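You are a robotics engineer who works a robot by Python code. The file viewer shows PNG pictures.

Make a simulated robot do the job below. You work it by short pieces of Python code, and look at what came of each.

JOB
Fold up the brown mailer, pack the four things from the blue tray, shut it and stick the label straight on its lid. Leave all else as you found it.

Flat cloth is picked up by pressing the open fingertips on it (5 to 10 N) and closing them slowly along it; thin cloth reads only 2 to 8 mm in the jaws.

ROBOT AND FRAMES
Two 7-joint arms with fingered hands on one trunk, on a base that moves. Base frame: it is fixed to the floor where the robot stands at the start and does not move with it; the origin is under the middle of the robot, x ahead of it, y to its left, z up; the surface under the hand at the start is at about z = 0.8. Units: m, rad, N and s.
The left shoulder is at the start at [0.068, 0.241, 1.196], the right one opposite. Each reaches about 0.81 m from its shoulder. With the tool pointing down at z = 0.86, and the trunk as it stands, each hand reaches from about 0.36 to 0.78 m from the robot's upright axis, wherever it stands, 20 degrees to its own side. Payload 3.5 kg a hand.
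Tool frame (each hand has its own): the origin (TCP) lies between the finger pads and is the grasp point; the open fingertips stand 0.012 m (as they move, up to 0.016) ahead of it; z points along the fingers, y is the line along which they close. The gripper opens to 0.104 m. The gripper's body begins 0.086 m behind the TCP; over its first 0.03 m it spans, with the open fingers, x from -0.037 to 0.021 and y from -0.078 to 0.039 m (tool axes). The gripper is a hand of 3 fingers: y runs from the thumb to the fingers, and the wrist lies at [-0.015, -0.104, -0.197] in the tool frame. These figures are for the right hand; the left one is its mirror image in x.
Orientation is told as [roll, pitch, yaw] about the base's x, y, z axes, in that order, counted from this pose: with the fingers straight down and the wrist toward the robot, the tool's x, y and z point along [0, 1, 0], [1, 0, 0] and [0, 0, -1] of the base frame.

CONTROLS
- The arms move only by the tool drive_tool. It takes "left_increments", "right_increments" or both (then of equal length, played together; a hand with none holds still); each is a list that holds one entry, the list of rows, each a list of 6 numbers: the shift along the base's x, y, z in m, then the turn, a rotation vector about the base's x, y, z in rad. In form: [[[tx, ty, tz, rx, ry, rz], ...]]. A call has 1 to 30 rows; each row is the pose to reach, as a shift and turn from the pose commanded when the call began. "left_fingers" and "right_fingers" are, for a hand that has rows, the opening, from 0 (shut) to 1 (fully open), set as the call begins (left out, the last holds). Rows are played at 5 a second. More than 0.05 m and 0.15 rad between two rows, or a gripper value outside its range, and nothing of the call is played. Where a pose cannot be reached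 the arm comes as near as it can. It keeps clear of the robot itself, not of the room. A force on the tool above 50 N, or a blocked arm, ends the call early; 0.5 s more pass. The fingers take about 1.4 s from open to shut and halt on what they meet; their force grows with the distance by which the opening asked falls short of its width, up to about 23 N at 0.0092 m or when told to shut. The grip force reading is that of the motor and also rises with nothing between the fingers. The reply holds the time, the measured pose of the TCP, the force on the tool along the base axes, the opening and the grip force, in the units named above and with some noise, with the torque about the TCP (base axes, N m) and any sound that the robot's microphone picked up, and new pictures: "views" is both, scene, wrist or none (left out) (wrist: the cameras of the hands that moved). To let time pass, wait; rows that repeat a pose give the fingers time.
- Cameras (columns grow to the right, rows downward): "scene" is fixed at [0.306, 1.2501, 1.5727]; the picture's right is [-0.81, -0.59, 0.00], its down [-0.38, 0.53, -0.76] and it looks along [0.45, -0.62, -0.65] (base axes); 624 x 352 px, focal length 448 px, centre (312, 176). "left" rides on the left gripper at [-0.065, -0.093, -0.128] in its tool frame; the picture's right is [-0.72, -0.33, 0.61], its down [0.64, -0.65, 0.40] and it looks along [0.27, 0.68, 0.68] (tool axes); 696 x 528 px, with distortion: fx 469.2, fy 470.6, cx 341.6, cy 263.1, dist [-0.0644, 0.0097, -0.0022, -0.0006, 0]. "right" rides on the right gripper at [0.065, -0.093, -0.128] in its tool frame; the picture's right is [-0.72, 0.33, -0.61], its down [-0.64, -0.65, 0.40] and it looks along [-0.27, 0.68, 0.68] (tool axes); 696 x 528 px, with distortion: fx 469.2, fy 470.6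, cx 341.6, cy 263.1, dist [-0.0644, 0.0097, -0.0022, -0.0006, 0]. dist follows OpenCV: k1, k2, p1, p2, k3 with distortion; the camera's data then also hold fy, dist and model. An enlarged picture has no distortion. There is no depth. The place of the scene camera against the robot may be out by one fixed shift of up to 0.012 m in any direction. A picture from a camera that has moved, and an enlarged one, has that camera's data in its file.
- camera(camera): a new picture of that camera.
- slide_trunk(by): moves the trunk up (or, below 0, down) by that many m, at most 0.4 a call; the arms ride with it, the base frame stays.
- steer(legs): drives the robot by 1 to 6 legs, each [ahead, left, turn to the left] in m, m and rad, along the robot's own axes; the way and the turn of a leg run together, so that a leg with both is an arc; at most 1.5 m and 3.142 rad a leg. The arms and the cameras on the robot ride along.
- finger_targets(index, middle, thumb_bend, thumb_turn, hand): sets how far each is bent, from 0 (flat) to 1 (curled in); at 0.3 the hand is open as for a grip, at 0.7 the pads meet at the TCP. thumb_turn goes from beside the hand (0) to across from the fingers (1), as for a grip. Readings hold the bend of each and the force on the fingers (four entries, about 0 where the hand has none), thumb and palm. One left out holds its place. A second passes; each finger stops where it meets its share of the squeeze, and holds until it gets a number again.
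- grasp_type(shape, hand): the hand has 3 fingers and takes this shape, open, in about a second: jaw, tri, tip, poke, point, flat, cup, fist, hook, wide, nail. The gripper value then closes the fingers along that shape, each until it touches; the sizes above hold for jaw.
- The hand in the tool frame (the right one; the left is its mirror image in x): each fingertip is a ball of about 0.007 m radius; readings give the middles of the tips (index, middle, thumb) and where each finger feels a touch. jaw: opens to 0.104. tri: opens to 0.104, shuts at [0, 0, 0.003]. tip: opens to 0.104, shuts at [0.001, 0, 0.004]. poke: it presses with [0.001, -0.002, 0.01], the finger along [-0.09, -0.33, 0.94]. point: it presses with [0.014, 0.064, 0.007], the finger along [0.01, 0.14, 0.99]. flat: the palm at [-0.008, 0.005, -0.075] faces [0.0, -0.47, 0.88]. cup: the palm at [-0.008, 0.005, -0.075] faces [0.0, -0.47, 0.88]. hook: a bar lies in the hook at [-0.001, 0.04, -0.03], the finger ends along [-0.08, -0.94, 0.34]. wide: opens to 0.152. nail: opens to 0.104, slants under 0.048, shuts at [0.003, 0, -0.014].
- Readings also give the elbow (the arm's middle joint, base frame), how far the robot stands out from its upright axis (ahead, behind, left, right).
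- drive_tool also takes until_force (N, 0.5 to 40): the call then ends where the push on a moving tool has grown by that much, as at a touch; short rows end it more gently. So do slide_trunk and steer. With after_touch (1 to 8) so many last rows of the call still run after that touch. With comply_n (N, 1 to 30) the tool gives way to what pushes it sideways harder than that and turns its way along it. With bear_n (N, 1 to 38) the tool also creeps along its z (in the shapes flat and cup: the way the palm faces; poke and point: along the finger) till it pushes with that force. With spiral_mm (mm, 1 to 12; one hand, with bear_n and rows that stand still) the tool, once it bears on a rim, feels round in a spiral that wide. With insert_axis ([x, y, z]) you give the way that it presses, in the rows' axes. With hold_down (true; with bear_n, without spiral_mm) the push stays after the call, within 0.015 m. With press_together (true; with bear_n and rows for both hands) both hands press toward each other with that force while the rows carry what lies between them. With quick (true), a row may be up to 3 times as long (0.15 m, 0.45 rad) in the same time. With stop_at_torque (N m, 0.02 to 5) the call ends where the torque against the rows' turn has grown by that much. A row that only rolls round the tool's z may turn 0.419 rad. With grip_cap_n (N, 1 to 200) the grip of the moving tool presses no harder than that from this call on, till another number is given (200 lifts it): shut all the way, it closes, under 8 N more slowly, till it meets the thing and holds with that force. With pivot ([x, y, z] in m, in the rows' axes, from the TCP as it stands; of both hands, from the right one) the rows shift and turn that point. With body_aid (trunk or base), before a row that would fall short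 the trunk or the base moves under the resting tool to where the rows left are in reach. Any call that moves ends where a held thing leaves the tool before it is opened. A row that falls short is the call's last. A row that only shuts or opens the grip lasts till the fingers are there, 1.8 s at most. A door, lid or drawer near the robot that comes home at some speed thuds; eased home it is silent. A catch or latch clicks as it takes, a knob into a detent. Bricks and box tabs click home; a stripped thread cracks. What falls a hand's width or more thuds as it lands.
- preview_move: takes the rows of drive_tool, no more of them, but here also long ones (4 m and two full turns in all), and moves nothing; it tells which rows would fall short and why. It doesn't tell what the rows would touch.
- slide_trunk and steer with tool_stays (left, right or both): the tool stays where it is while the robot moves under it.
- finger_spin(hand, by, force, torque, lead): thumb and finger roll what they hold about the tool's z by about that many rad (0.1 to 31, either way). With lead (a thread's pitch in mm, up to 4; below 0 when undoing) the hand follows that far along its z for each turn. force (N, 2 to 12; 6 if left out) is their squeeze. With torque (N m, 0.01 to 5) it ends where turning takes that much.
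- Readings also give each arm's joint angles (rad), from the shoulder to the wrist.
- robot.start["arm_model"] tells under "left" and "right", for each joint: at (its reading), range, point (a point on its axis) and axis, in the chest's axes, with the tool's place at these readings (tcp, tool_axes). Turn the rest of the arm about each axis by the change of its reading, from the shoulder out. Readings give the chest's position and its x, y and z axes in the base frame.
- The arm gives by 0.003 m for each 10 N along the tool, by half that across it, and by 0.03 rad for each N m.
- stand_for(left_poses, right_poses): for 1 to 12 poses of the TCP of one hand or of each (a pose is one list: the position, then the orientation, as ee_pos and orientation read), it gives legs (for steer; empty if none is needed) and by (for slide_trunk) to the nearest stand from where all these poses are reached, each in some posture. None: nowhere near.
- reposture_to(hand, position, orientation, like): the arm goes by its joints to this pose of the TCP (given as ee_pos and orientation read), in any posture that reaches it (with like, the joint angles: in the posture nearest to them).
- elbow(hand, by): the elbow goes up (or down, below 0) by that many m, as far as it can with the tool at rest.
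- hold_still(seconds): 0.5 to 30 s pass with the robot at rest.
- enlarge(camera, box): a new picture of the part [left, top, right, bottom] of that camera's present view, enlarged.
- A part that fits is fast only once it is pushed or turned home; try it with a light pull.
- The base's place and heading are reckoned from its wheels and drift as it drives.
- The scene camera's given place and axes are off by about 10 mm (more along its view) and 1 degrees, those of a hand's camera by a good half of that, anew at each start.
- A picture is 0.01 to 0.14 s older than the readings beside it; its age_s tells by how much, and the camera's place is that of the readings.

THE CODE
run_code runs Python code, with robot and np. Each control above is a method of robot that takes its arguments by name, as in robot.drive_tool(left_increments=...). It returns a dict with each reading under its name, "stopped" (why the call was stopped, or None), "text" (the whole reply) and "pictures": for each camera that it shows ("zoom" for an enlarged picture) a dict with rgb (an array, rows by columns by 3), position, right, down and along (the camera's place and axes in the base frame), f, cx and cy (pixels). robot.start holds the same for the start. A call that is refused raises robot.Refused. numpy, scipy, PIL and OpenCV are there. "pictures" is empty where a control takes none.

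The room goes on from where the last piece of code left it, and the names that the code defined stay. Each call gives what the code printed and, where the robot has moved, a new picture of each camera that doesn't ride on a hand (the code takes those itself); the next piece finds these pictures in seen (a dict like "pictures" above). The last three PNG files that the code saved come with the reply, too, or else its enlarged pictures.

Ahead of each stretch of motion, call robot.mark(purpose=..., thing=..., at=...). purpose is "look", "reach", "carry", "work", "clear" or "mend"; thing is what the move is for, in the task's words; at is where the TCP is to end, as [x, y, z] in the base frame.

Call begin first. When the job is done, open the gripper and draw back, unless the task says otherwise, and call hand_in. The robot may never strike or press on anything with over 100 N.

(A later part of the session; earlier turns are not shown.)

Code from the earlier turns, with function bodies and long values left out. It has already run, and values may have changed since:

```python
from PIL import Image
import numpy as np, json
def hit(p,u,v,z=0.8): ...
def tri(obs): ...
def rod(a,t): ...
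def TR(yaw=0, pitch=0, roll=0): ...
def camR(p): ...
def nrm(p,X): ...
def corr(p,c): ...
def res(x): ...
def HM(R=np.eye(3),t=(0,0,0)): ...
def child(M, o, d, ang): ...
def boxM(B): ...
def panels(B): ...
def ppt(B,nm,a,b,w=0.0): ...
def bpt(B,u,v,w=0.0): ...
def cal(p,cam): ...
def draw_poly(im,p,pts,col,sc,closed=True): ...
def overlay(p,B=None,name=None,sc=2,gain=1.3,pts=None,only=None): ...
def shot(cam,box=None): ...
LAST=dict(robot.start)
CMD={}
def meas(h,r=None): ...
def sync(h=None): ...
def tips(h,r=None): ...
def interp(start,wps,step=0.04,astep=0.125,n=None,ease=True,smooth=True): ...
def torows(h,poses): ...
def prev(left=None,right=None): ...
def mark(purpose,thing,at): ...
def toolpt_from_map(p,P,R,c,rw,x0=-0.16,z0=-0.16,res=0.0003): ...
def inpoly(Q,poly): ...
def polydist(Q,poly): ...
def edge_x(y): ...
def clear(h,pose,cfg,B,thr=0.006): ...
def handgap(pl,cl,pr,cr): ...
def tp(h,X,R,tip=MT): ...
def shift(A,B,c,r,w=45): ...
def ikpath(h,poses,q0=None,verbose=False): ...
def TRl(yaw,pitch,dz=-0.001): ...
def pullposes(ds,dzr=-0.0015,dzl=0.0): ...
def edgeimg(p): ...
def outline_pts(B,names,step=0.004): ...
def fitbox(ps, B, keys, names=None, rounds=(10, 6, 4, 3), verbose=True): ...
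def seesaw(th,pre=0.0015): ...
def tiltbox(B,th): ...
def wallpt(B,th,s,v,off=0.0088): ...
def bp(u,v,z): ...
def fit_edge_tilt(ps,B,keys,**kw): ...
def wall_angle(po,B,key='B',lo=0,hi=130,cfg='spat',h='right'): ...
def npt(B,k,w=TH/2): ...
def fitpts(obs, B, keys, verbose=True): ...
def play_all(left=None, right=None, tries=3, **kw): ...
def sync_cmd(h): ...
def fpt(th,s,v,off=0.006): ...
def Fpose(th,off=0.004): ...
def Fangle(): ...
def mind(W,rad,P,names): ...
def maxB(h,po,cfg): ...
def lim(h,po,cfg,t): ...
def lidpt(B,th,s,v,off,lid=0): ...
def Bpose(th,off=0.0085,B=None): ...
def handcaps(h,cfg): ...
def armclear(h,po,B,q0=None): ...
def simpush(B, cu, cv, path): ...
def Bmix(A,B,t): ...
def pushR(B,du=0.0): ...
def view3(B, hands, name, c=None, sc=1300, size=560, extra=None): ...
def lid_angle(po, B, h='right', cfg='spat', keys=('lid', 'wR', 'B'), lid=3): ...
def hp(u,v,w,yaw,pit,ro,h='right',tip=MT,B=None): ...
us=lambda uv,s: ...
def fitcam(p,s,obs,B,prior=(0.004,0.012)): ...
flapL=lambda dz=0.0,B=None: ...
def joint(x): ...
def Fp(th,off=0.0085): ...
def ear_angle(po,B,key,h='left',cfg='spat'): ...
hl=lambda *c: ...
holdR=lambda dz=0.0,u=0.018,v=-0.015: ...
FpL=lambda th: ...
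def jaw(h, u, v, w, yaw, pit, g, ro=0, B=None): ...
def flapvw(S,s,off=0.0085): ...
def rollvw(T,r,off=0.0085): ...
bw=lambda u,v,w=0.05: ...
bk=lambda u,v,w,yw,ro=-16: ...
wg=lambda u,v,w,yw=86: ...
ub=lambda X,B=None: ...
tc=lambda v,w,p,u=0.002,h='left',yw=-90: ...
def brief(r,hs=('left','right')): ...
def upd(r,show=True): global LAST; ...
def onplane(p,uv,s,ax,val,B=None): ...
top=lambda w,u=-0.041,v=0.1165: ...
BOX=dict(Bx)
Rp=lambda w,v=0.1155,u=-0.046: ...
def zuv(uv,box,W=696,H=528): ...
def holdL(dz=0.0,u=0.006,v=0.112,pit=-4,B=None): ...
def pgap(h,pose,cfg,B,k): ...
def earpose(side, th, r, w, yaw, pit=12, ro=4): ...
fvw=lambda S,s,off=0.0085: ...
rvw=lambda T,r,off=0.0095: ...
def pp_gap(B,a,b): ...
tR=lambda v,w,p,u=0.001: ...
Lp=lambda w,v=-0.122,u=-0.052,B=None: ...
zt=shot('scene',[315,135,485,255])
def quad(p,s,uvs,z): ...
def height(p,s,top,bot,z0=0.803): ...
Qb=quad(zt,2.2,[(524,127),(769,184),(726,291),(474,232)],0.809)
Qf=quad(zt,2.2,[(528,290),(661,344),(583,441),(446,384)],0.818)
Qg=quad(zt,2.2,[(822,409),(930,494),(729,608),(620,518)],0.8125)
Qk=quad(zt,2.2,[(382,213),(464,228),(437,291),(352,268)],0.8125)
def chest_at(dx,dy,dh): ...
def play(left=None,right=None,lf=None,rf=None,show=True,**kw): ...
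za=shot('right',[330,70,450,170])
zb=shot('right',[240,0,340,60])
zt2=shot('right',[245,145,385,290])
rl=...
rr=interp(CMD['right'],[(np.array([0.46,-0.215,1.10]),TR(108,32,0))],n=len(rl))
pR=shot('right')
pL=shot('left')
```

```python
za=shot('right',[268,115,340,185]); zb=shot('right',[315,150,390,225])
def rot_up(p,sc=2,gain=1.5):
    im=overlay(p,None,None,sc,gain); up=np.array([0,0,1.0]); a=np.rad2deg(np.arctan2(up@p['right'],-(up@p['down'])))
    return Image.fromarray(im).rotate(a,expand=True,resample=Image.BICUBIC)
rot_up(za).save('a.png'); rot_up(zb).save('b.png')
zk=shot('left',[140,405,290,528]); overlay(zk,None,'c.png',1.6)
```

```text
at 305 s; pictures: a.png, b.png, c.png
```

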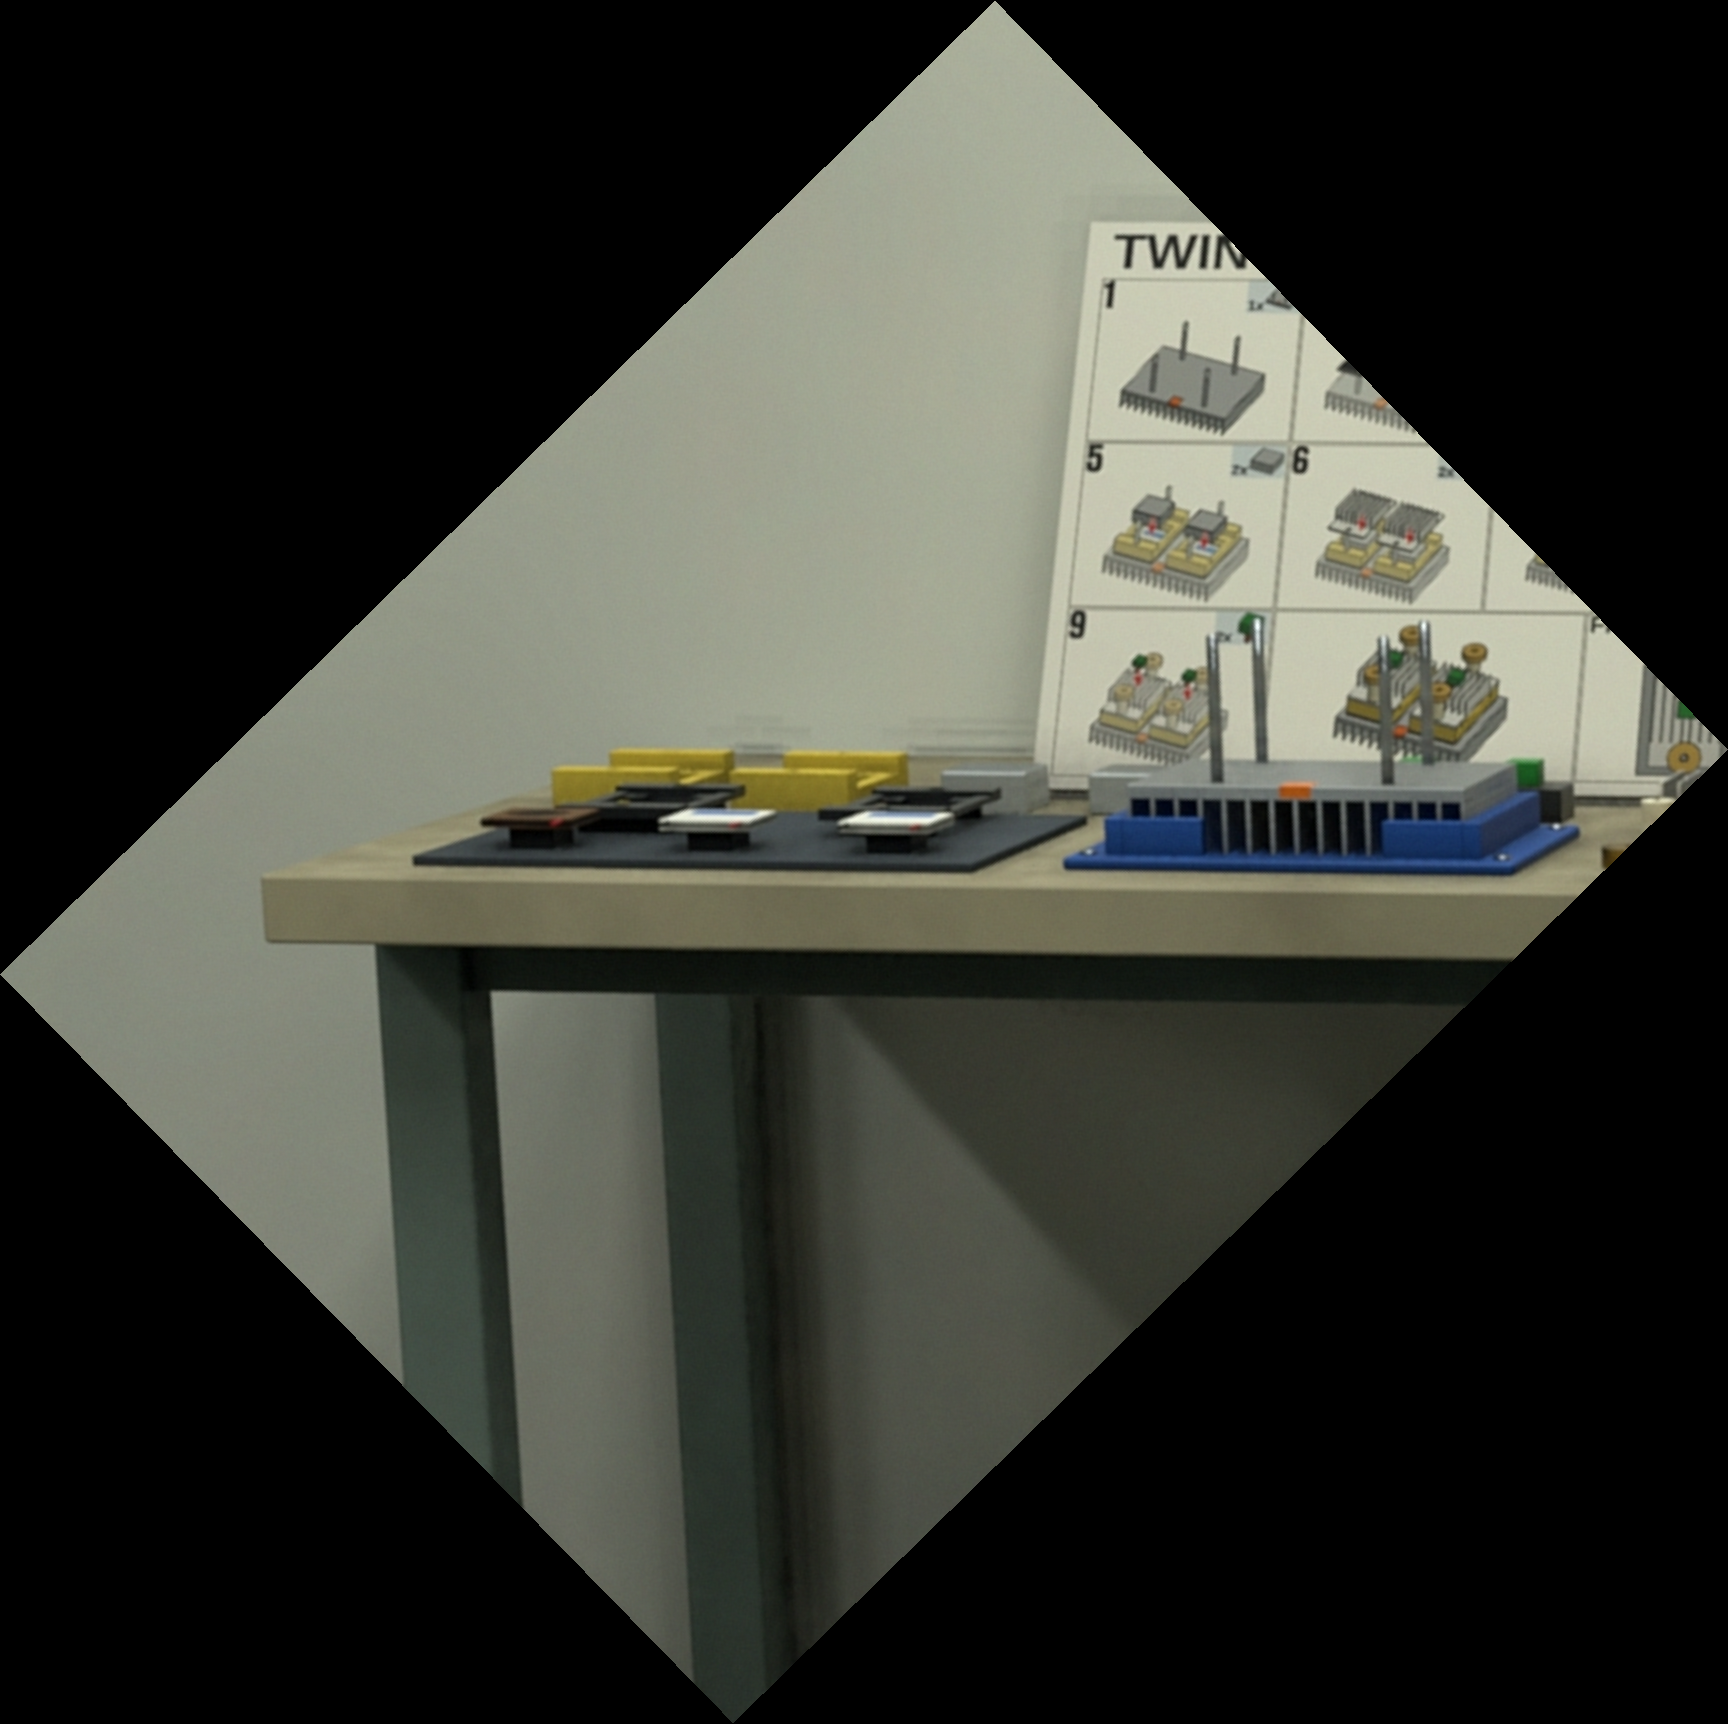

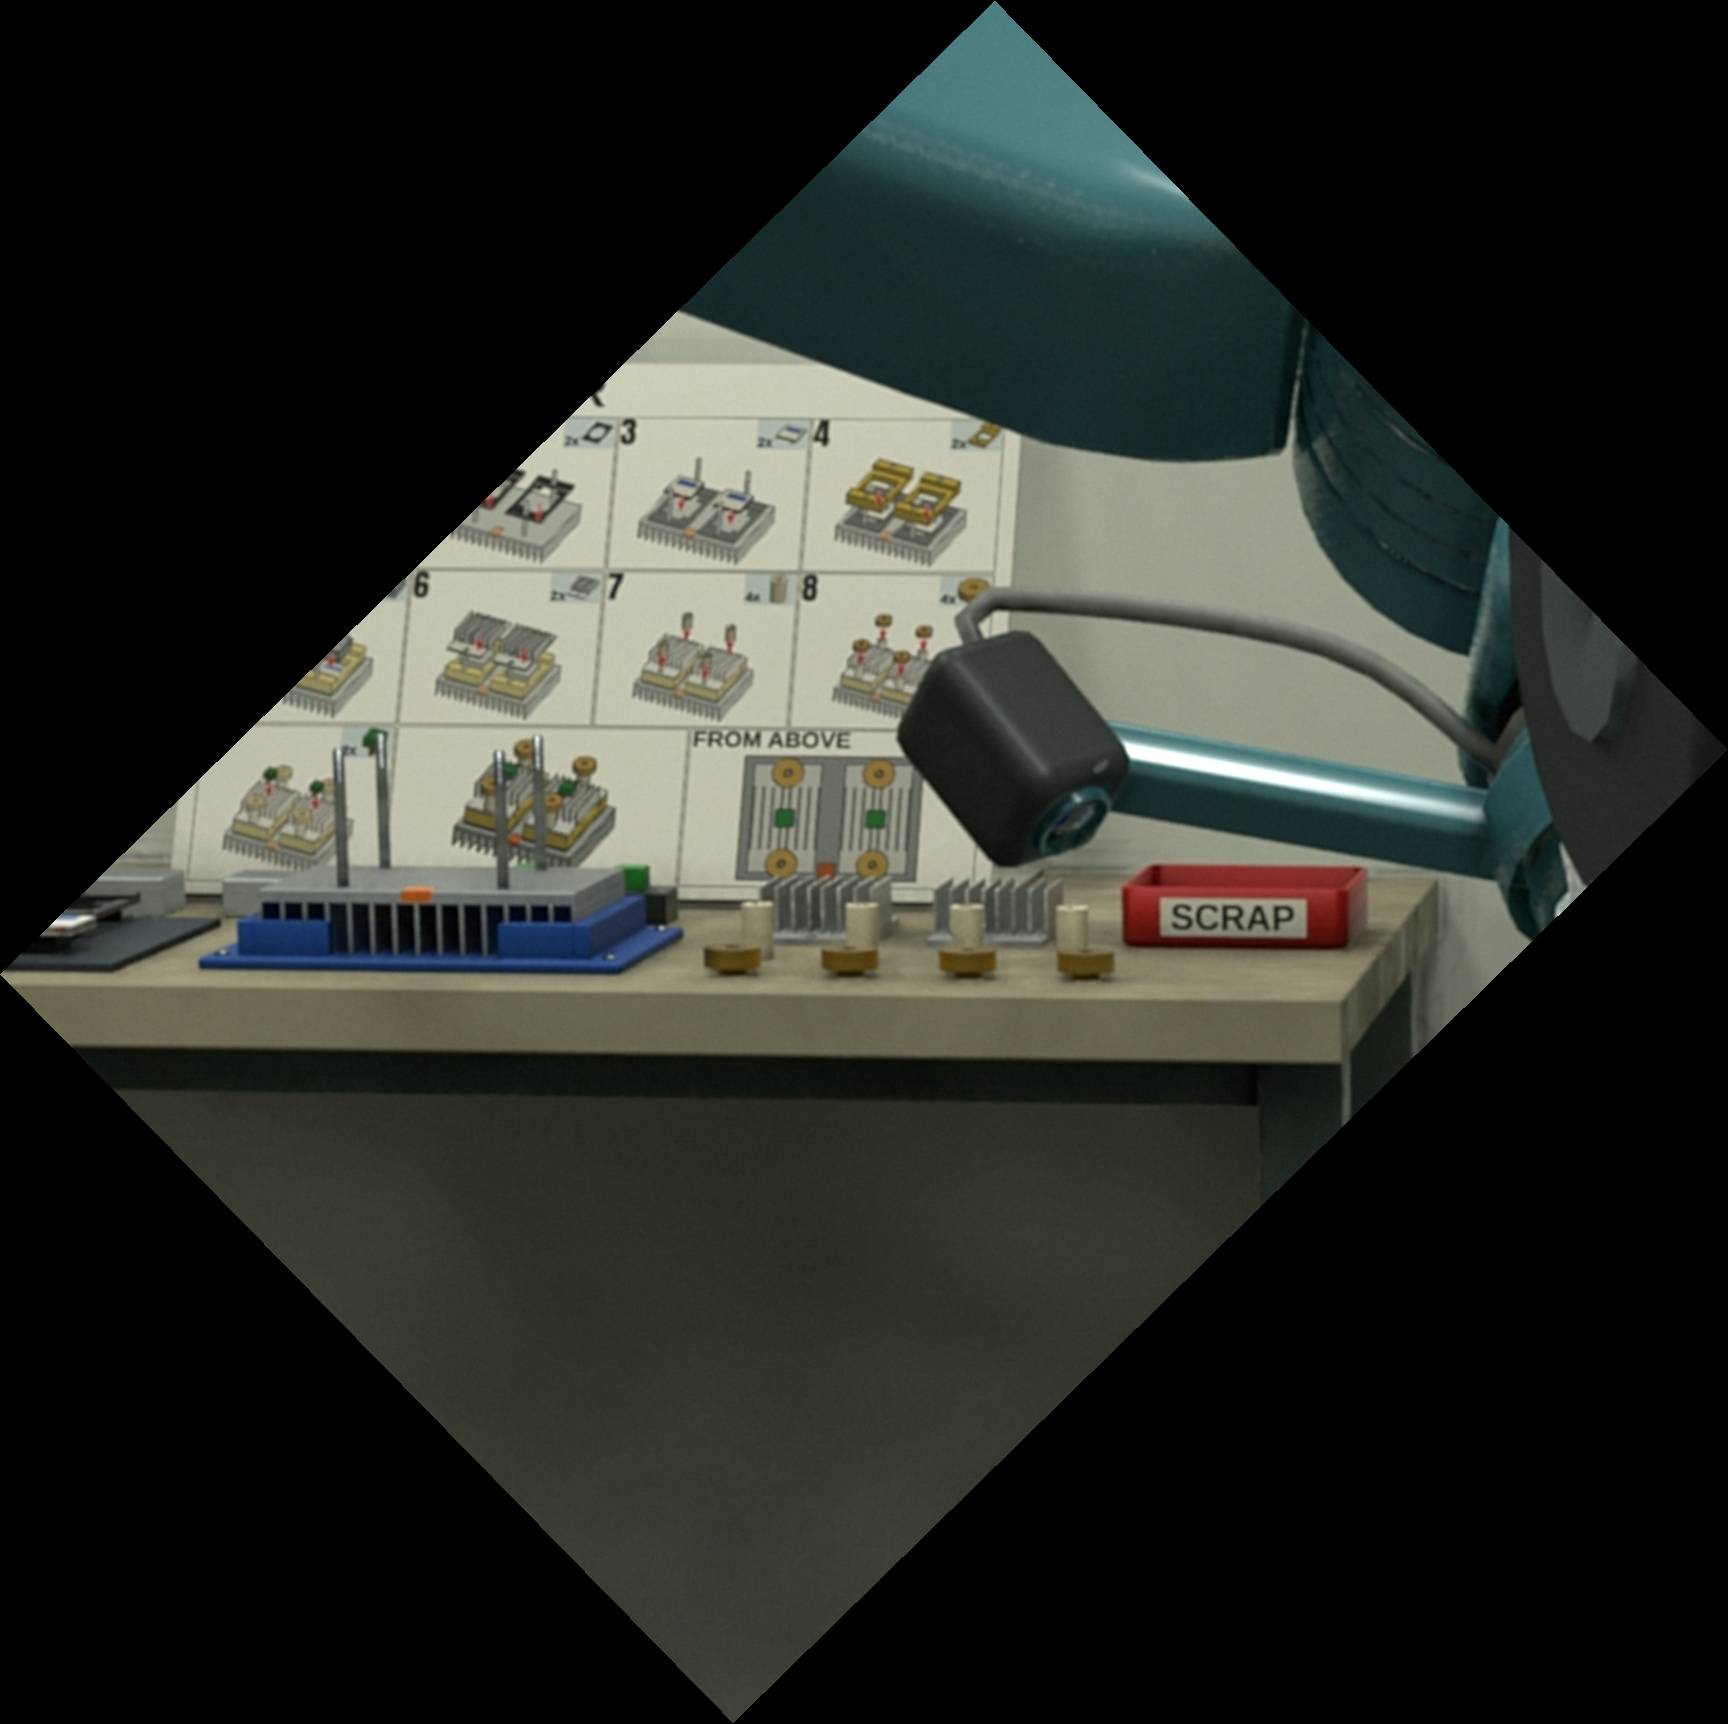

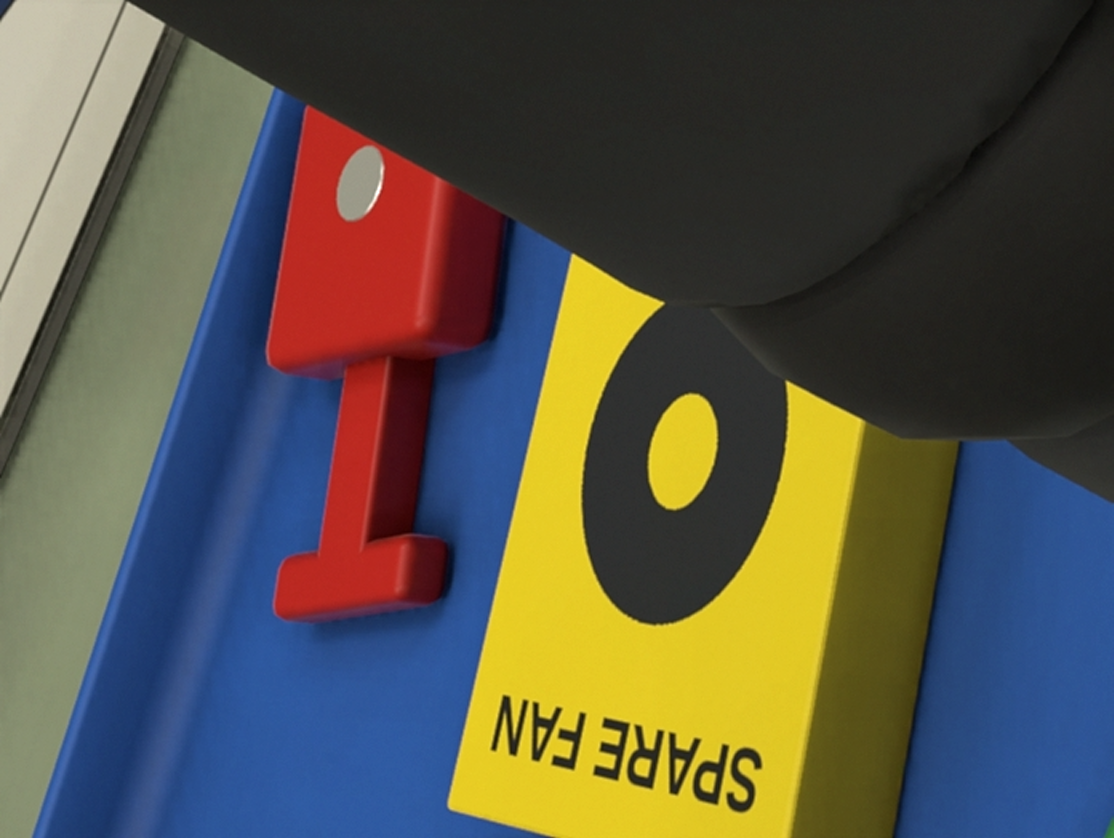

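```python
def T3(*obs):
    X,e=tri([(p,*us(uv,s)) for p,s,uv in obs]); print(np.round(X,4),np.round(e,4)); return X
print('filter'); FQ=np.array([T3((zt,2.2,a),(zt2,2,b)) for a,b in [((822,409),(642,438)),((930,494),(494,277)),((729,608),(629,222)),((620,518),(761,367))]])
print('fan'); NQ=np.array([T3((zt,2.2,a),(zt2,2,b)) for a,b in [((528,290),(996,686)),((661,344),(840,565)),((583,441),(843,448)),((446,384),(993,567))]]); T3((zt,2.2,(446,384)),(zk,1.6,(449,806)),(zt2,2,(993,567)))
print('book'); T3((zt,2.2,(726,291)),(zt2,2,(800,682))); T3((zt,2.2,(769,184)),(pL,1.5,(440,434)))
print('bottoms'); T3((zt,2.2,(578,470)),(zt2,2,(806,484))); T3((zt,2.2,(928,511)),(zt2,2,(472,299))); T3((zt,2.2,(724,302)),(zt2,2,(784,693)))
print('key'); T3((zt,2.2,(352,268)),(zk,1.6,(268,360))); T3((zt,2.2,(437,291)),(zk,1.6,(424,332))); T3((zt,2.2,(337,327)),(zk,1.6,(276,612))); T3((zt,2.2,(401,345)),(zk,1.6,(402,597))); T3((zt,2.2,(411,244)),(zk,1.6,(360,183)))
print('rim'); T3((zt,2.2,(1160,313)),(zt2,2,(305,432)),(pL,1.5,(699,368))); T3((zt,2.2,(845,692)),(zt2,2,(497,76)))
```

```text
filter
[0.5728 0.4448 0.8125] [0.0014 0.0014]
[0.5201 0.4632 0.8127] [0.0014 0.0014]
[0.5533 0.5585 0.8126] [0.0018 0.0018]
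[0.6063 0.5415 0.8119] [0.0014 0.0014]
fan
[0.6948 0.4576 0.8182] [0.0006 0.0006]
[0.6376 0.4536 0.8174] [0.001 0.001]
[0.6344 0.5199 0.8178] [0.0009 0.0009]
[0.6923 0.5239 0.8184] [0.0011 0.0011]
[0.6921 0.5204 0.8172] [0.0022 0.0029 0.0029]
book
[0.6358 0.4001 0.8081] [0.0007 0.0007]
[0.6561 0.32   0.8022] [0.0005 0.0005]
bottoms
[0.6347 0.5199 0.8024] [0.0007 0.0007]
[0.5196 0.4629 0.8042] [0.0016 0.0016]
[0.6355 0.4007 0.8027] [0.0005 0.0005]
key
[0.7648 0.4769 0.808 ] [0.0009 0.0009]
[0.7288 0.4696 0.8093] [0.0011 0.0011]
[0.7524 0.5065 0.8038] [0.0011 0.0011]
[0.7259 0.5007 0.804 ] [0.001 0.001]
[0.752  0.4525 0.8103] [0.0006 0.0006]
rim
[0.4878 0.3162 0.8163] [0.0022 0.0022 0.0028]
[0.5014 0.5724 0.815 ] [0.001 0.001]
at 305 s; pictures: none, as the robot has not moved
```

```python
mark('reach','booklet',[0.69,0.385,0.945])
r=upd(robot.steer(legs=[[0.066,0.144,-0.349]])); print(r['robot x, y, heading']); print(sync_cmd('left'),sync_cmd('right'))
pL=shot('left'); pR=shot('right')
pts=list(Qb)+list(Qf)+list(Qg)+list(Qk)
overlay(pL,BOX,'l.png',2,pts=pts); overlay(pR,BOX,'r.png',1.5,pts=pts,only=['base','F','sL','sR','B'])
```

```text
t 306.9 stopped: None []
  left [0.6913, 0.3912, 0.944] [ -0.3   0.  -75. ] F [-0.8, 0.0, -0.2] T [-0.03, 0.01, 0.0] w 0.0925 g 0.0 ff [0.0, 0.1, 0.0, 0.1, 0.1, 0.0]
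  right [0.463, -0.2067, 1.0992] [  0.3 -32.1  87.6] F [-0.3, 0.6, -0.1] T [0.0, 0.01, 0.0] w 0.0437 g 0.1 ff [0.0, 0.0, 0.0, 0.1, 0.0, 0.0]
[0.1639, 0.1056, -0.354]
[-0.0005 -0.0008  0.    ] [-0.0006  0.0005  0.0004]
at 307 s; pictures: scene, l.png, r.png
```

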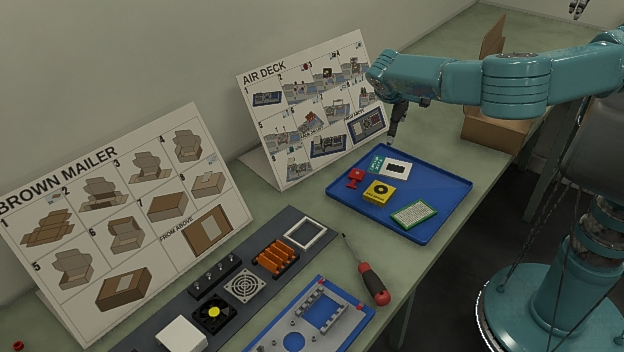

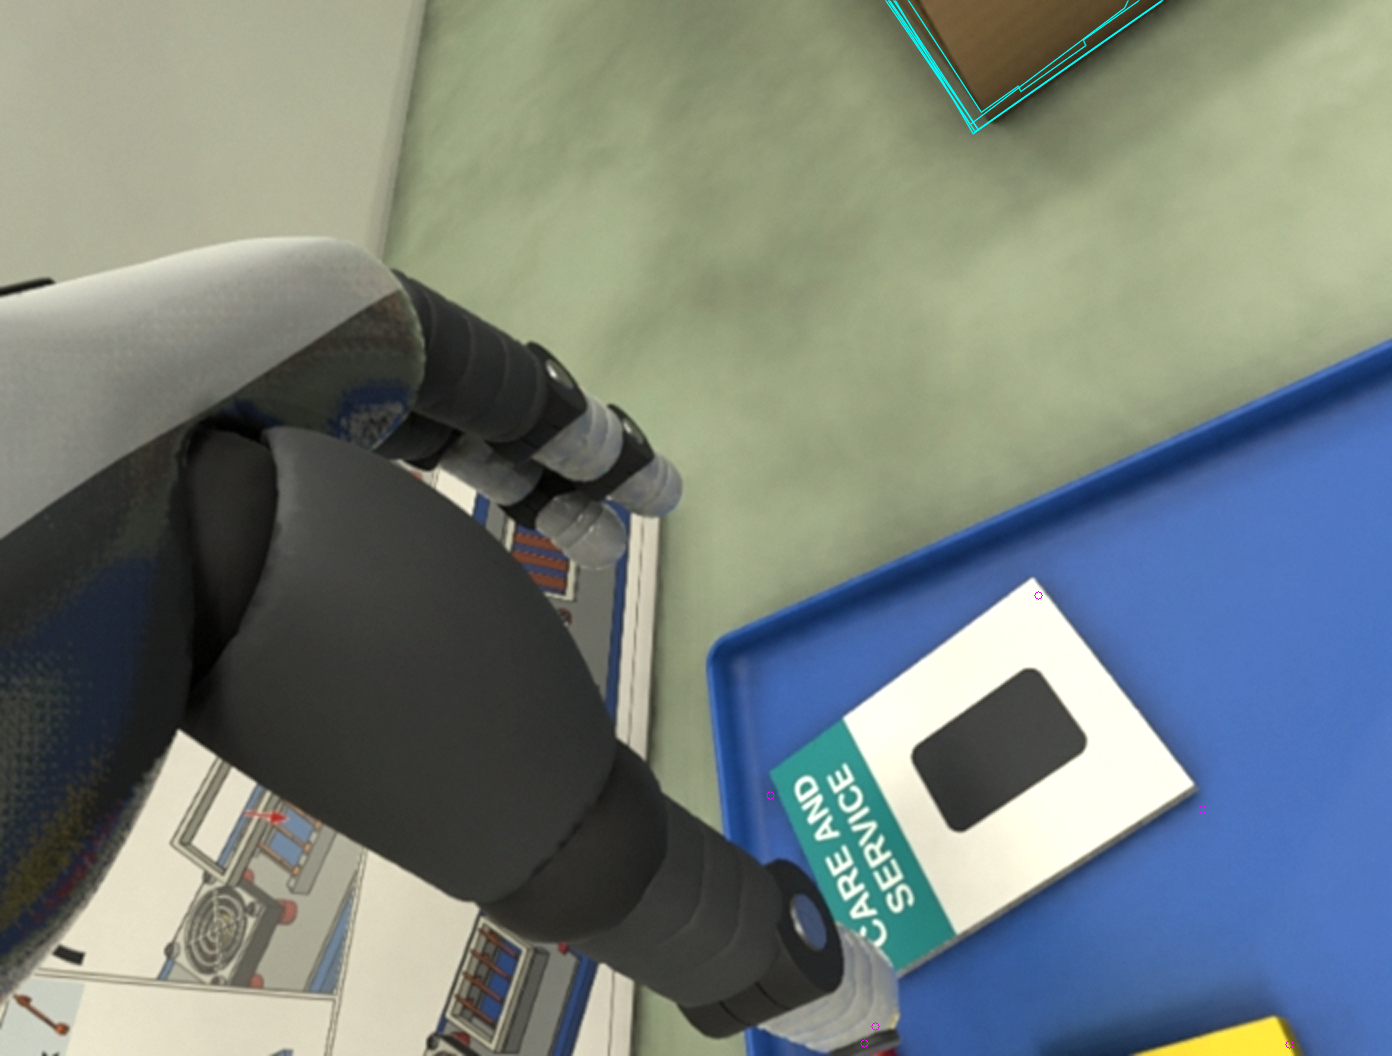

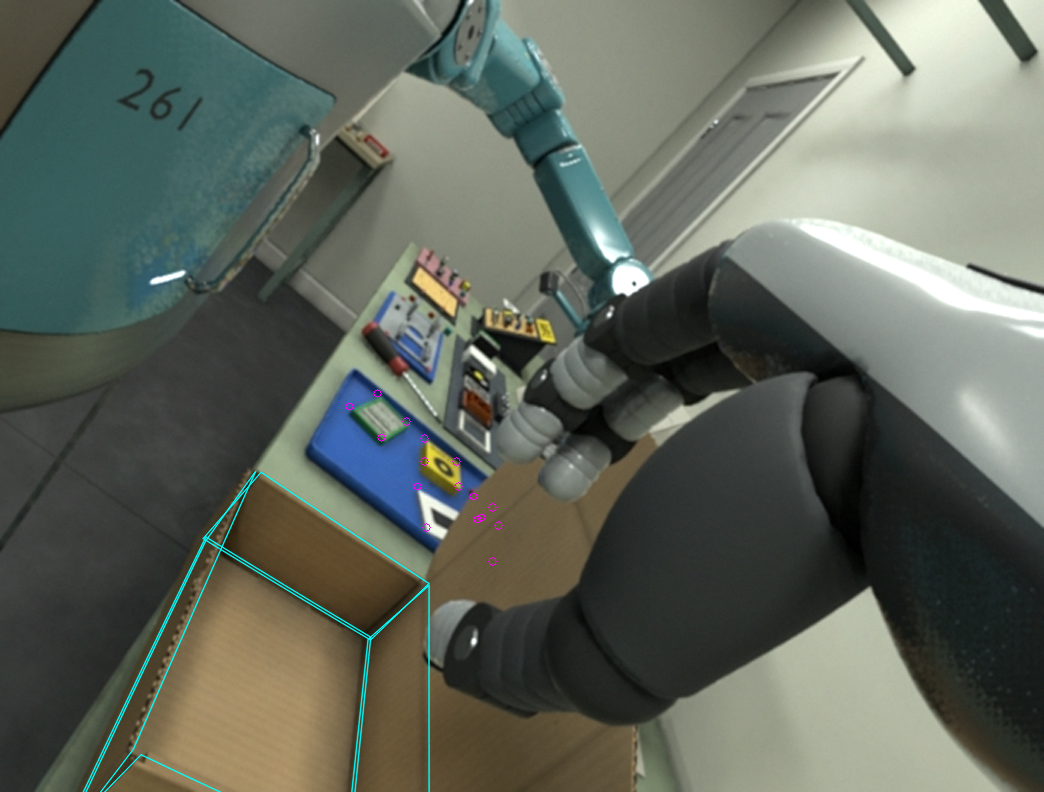

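```python
for zz in (0.803,0.808,0.813):
    X=np.array([hit(pL,*us(uv,2),zz) for uv in [(770,772),(1033,577),(1196,787)]]); print(zz,np.round(X,4).tolist(),np.round([np.linalg.norm(X[1]-X[0]),np.linalg.norm(X[2]-X[1])],4))
print(np.round(Qb,4)); print('box corner',np.round(hit(pL,*us((981,110),2),0.8005),4),np.round(bpt(BOX,0.081,0.1245,0),4))
zs=shot('scene',[360,95,440,185]); overlay(zs,None,'z.png',2,pts=list(tips('left'))+list(Qb))
overlay(pL,None,'l.png',1.5,pts=list(tips('left')))
```

```text
0.803 [[0.7573, 0.3458, 0.803], [0.6529, 0.3194, 0.803], [0.6345, 0.3942, 0.803]] [0.1077 0.077 ]
0.808 [[0.7545, 0.3481, 0.808], [0.6521, 0.3221, 0.808], [0.634, 0.3955, 0.808]] [0.1056 0.0755]
0.813 [[0.7516, 0.3503, 0.813], [0.6512, 0.3249, 0.813], [0.6335, 0.3968, 0.813]] [0.1036 0.0741]
[[0.7553 0.3563 0.809 ]
 [0.6525 0.329  0.809 ]
 [0.6347 0.4014 0.809 ]
 [0.7355 0.4299 0.809 ]]
box corner [0.5986 0.1077 0.8005] [0.6058 0.1212 0.801 ]
at 307 s; pictures: z.png, l.png
```

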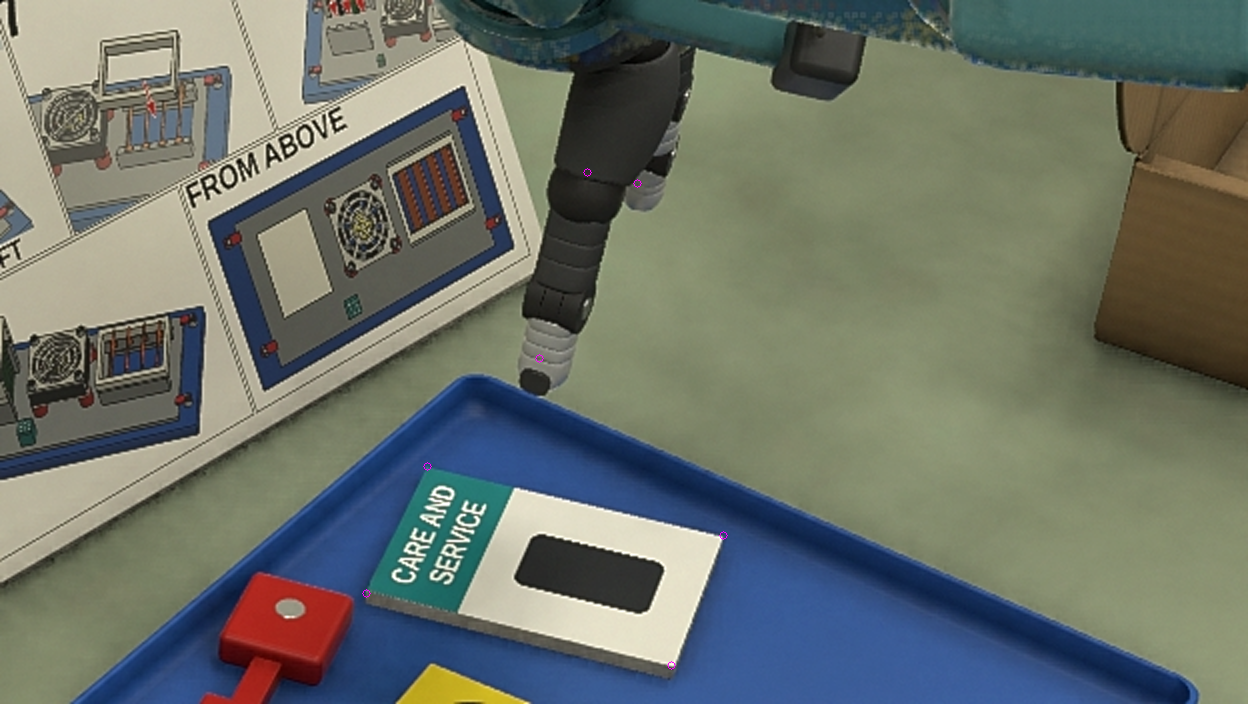

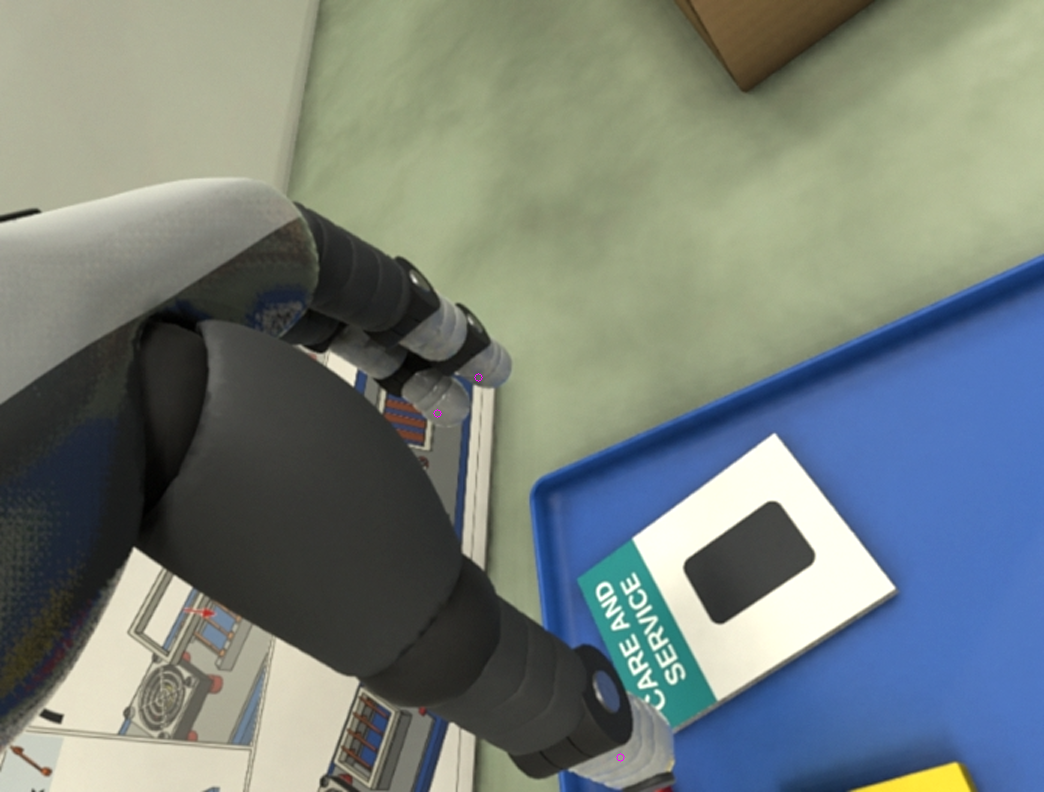

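```python
print(LAST['left_fingertips'])
OFF=np.array([-0.0005,-0.005,0])
cB=Qb.mean(0)+OFF; RB=TR(-75,0,0)
gp=lambda c,R,z:(np.array([c[0],c[1],z])-R@[0.0015,0,0],R)
rows=interp(CMD['left'],[gp(cB,RB,0.87),gp(cB,RB,0.828)],step=0.03)
mark('reach','booklet',gp(cB,RB,0.814)[0])
r=play(left=rows,show=False)
pL=shot('left'); overlay(pL,None,'l.png',1.5,pts=list(tips('left'))+list(Qb+OFF))
zs=shot('scene',[360,135,440,185]); overlay(zs,None,'z.png',2,pts=list(tips('left')-OFF)); print(np.round(tips('left'),4))
```

```text
[[-0.0055, 0.053, 0.004], [0.0112, 0.053, 0.0035], [-0.0001, -0.0545, 0.0035]]
[[0.7016 0.3221 0.823 ]
 [0.7177 0.3264 0.8234]
 [0.679  0.4273 0.8235]]
at 308 s; pictures: scene, l.png, z.png
```

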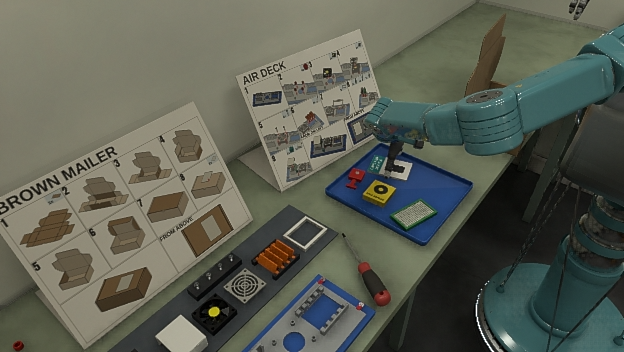

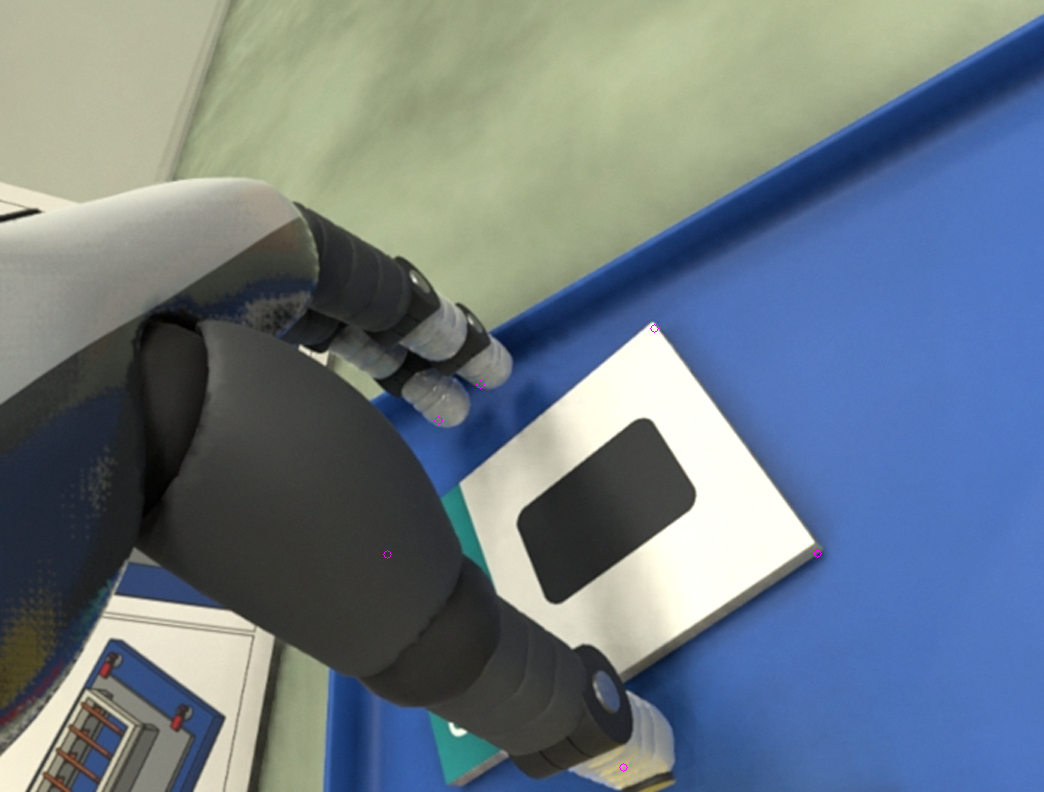

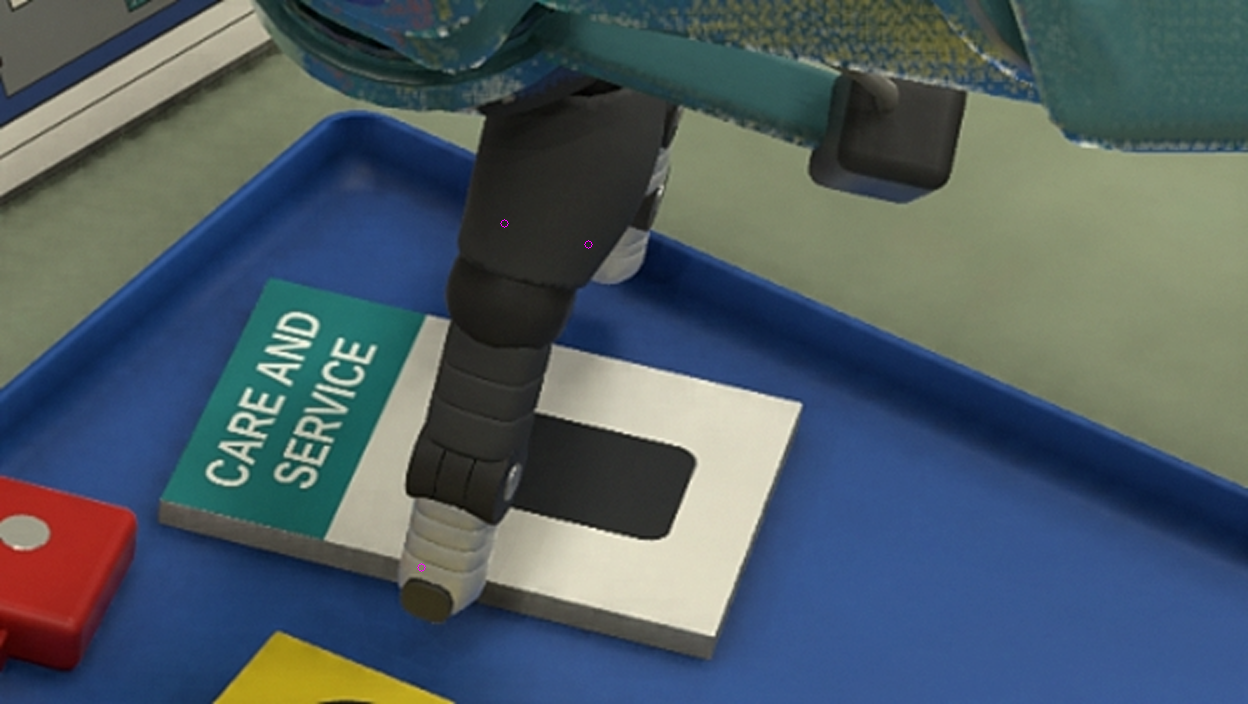

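```python
r=play(left=[gp(cB,RB,z) for z in (0.822,0.817,0.814,0.811)],until_force=2.5)
print(np.round(tips('left'),4))
P,R=meas('left'); sync_cmd('left'); print(np.round(CMD['left'][0],4))
```

```text
t 309.7 stopped: stopped in row 4 (left hand): the force on the tool changed by as much as was asked; the commanded pose now lies on the row's line, as far along as the tool got []
  extra: ['left_touch: [-, [0.0091, 0.055, 0.0118], -]', "stopped in row 4 (left hand): the force on the tool changed by as much as was asked; the commanded pose now lies on the row's line, as far along as the tool got"]
  left [0.6933, 0.3751, 0.8156] [ -0.2  -0.1 -75. ] F [0.6, -1.0, 1.0] T [-0.06, -0.04, -0.03] w 0.0925 g 0.0 ff [0.0, 0.7, 0.0, 0.0, 0.0, 0.2]
  right [0.4627, -0.2065, 1.0993] [  0.3 -32.1  87.6] F [-0.6, 0.3, -0.3] T [0.01, 0.03, 0.0] w 0.0437 g 0.0 ff [0.0, 0.1, 0.1, 0.0, 0.0, 0.1]
[[0.7017 0.3225 0.8117]
 [0.7178 0.3268 0.8122]
 [0.6791 0.4277 0.812 ]]
[0.6921 0.3738 0.815 ]
at 310 s; pictures: scene
```

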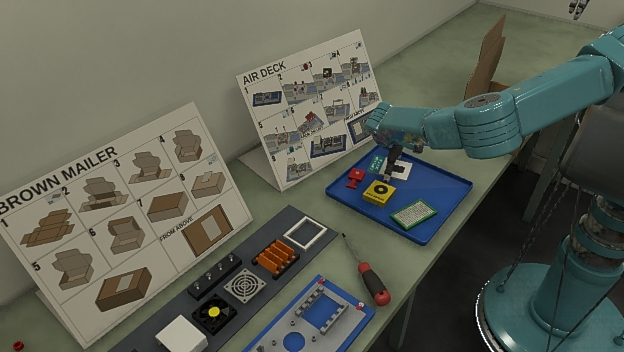

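```python
mark('work','booklet',CMD['left'][0])
r=play(left=[CMD['left']]*4,lf=0.55,grip_cap_n=10,bear_n=4)
print(np.round(tips('left'),4),r['left_fingertips']); print(sync_cmd('left'))
pL=shot('left'); overlay(pL,None,'l.png',1.5)
zs=shot('scene',[360,135,440,185]); overlay(zs,None,'z.png',2)
```

```text
t 311.7 stopped: None [('left_mean force', [-0.19, 0.09, 3.94]), ('right_mean force', [0.0, -0.08, -0.06])]
  extra: ['left_touch: [[-0.0059, 0.0361, 0.0057], [0.0102, 0.0391, 0.0084], [0.0003, -0.0372, 0.0057]]']
  left [0.6934, 0.3748, 0.8155] [ -0.1  -0.3 -75. ] F [-0.4, 0.5, 4.8] T [-0.06, -0.02, 0.0] w 0.0688 g 4.7 ff [2.6, 3.3, 0.0, 0.0, 4.8, 0.0]
  right [0.4625, -0.2065, 1.0993] [  0.2 -32.1  87.6] F [0.1, 0.4, 0.1] T [0.01, -0.02, 0.01] w 0.0437 g 0.0 ff [0.0, 0.0, 0.0, 0.0, 0.0, 0.0]
[[0.6984 0.3339 0.8119]
 [0.7145 0.3374 0.8111]
 [0.6824 0.4159 0.8127]] [[-0.0058, 0.0408, 0.0039], [0.0107, 0.0416, 0.0046], [0.0, -0.0426, 0.0025]]
[-0.0011 -0.0011 -0.0015]
at 312 s; pictures: scene, l.png, z.png
```

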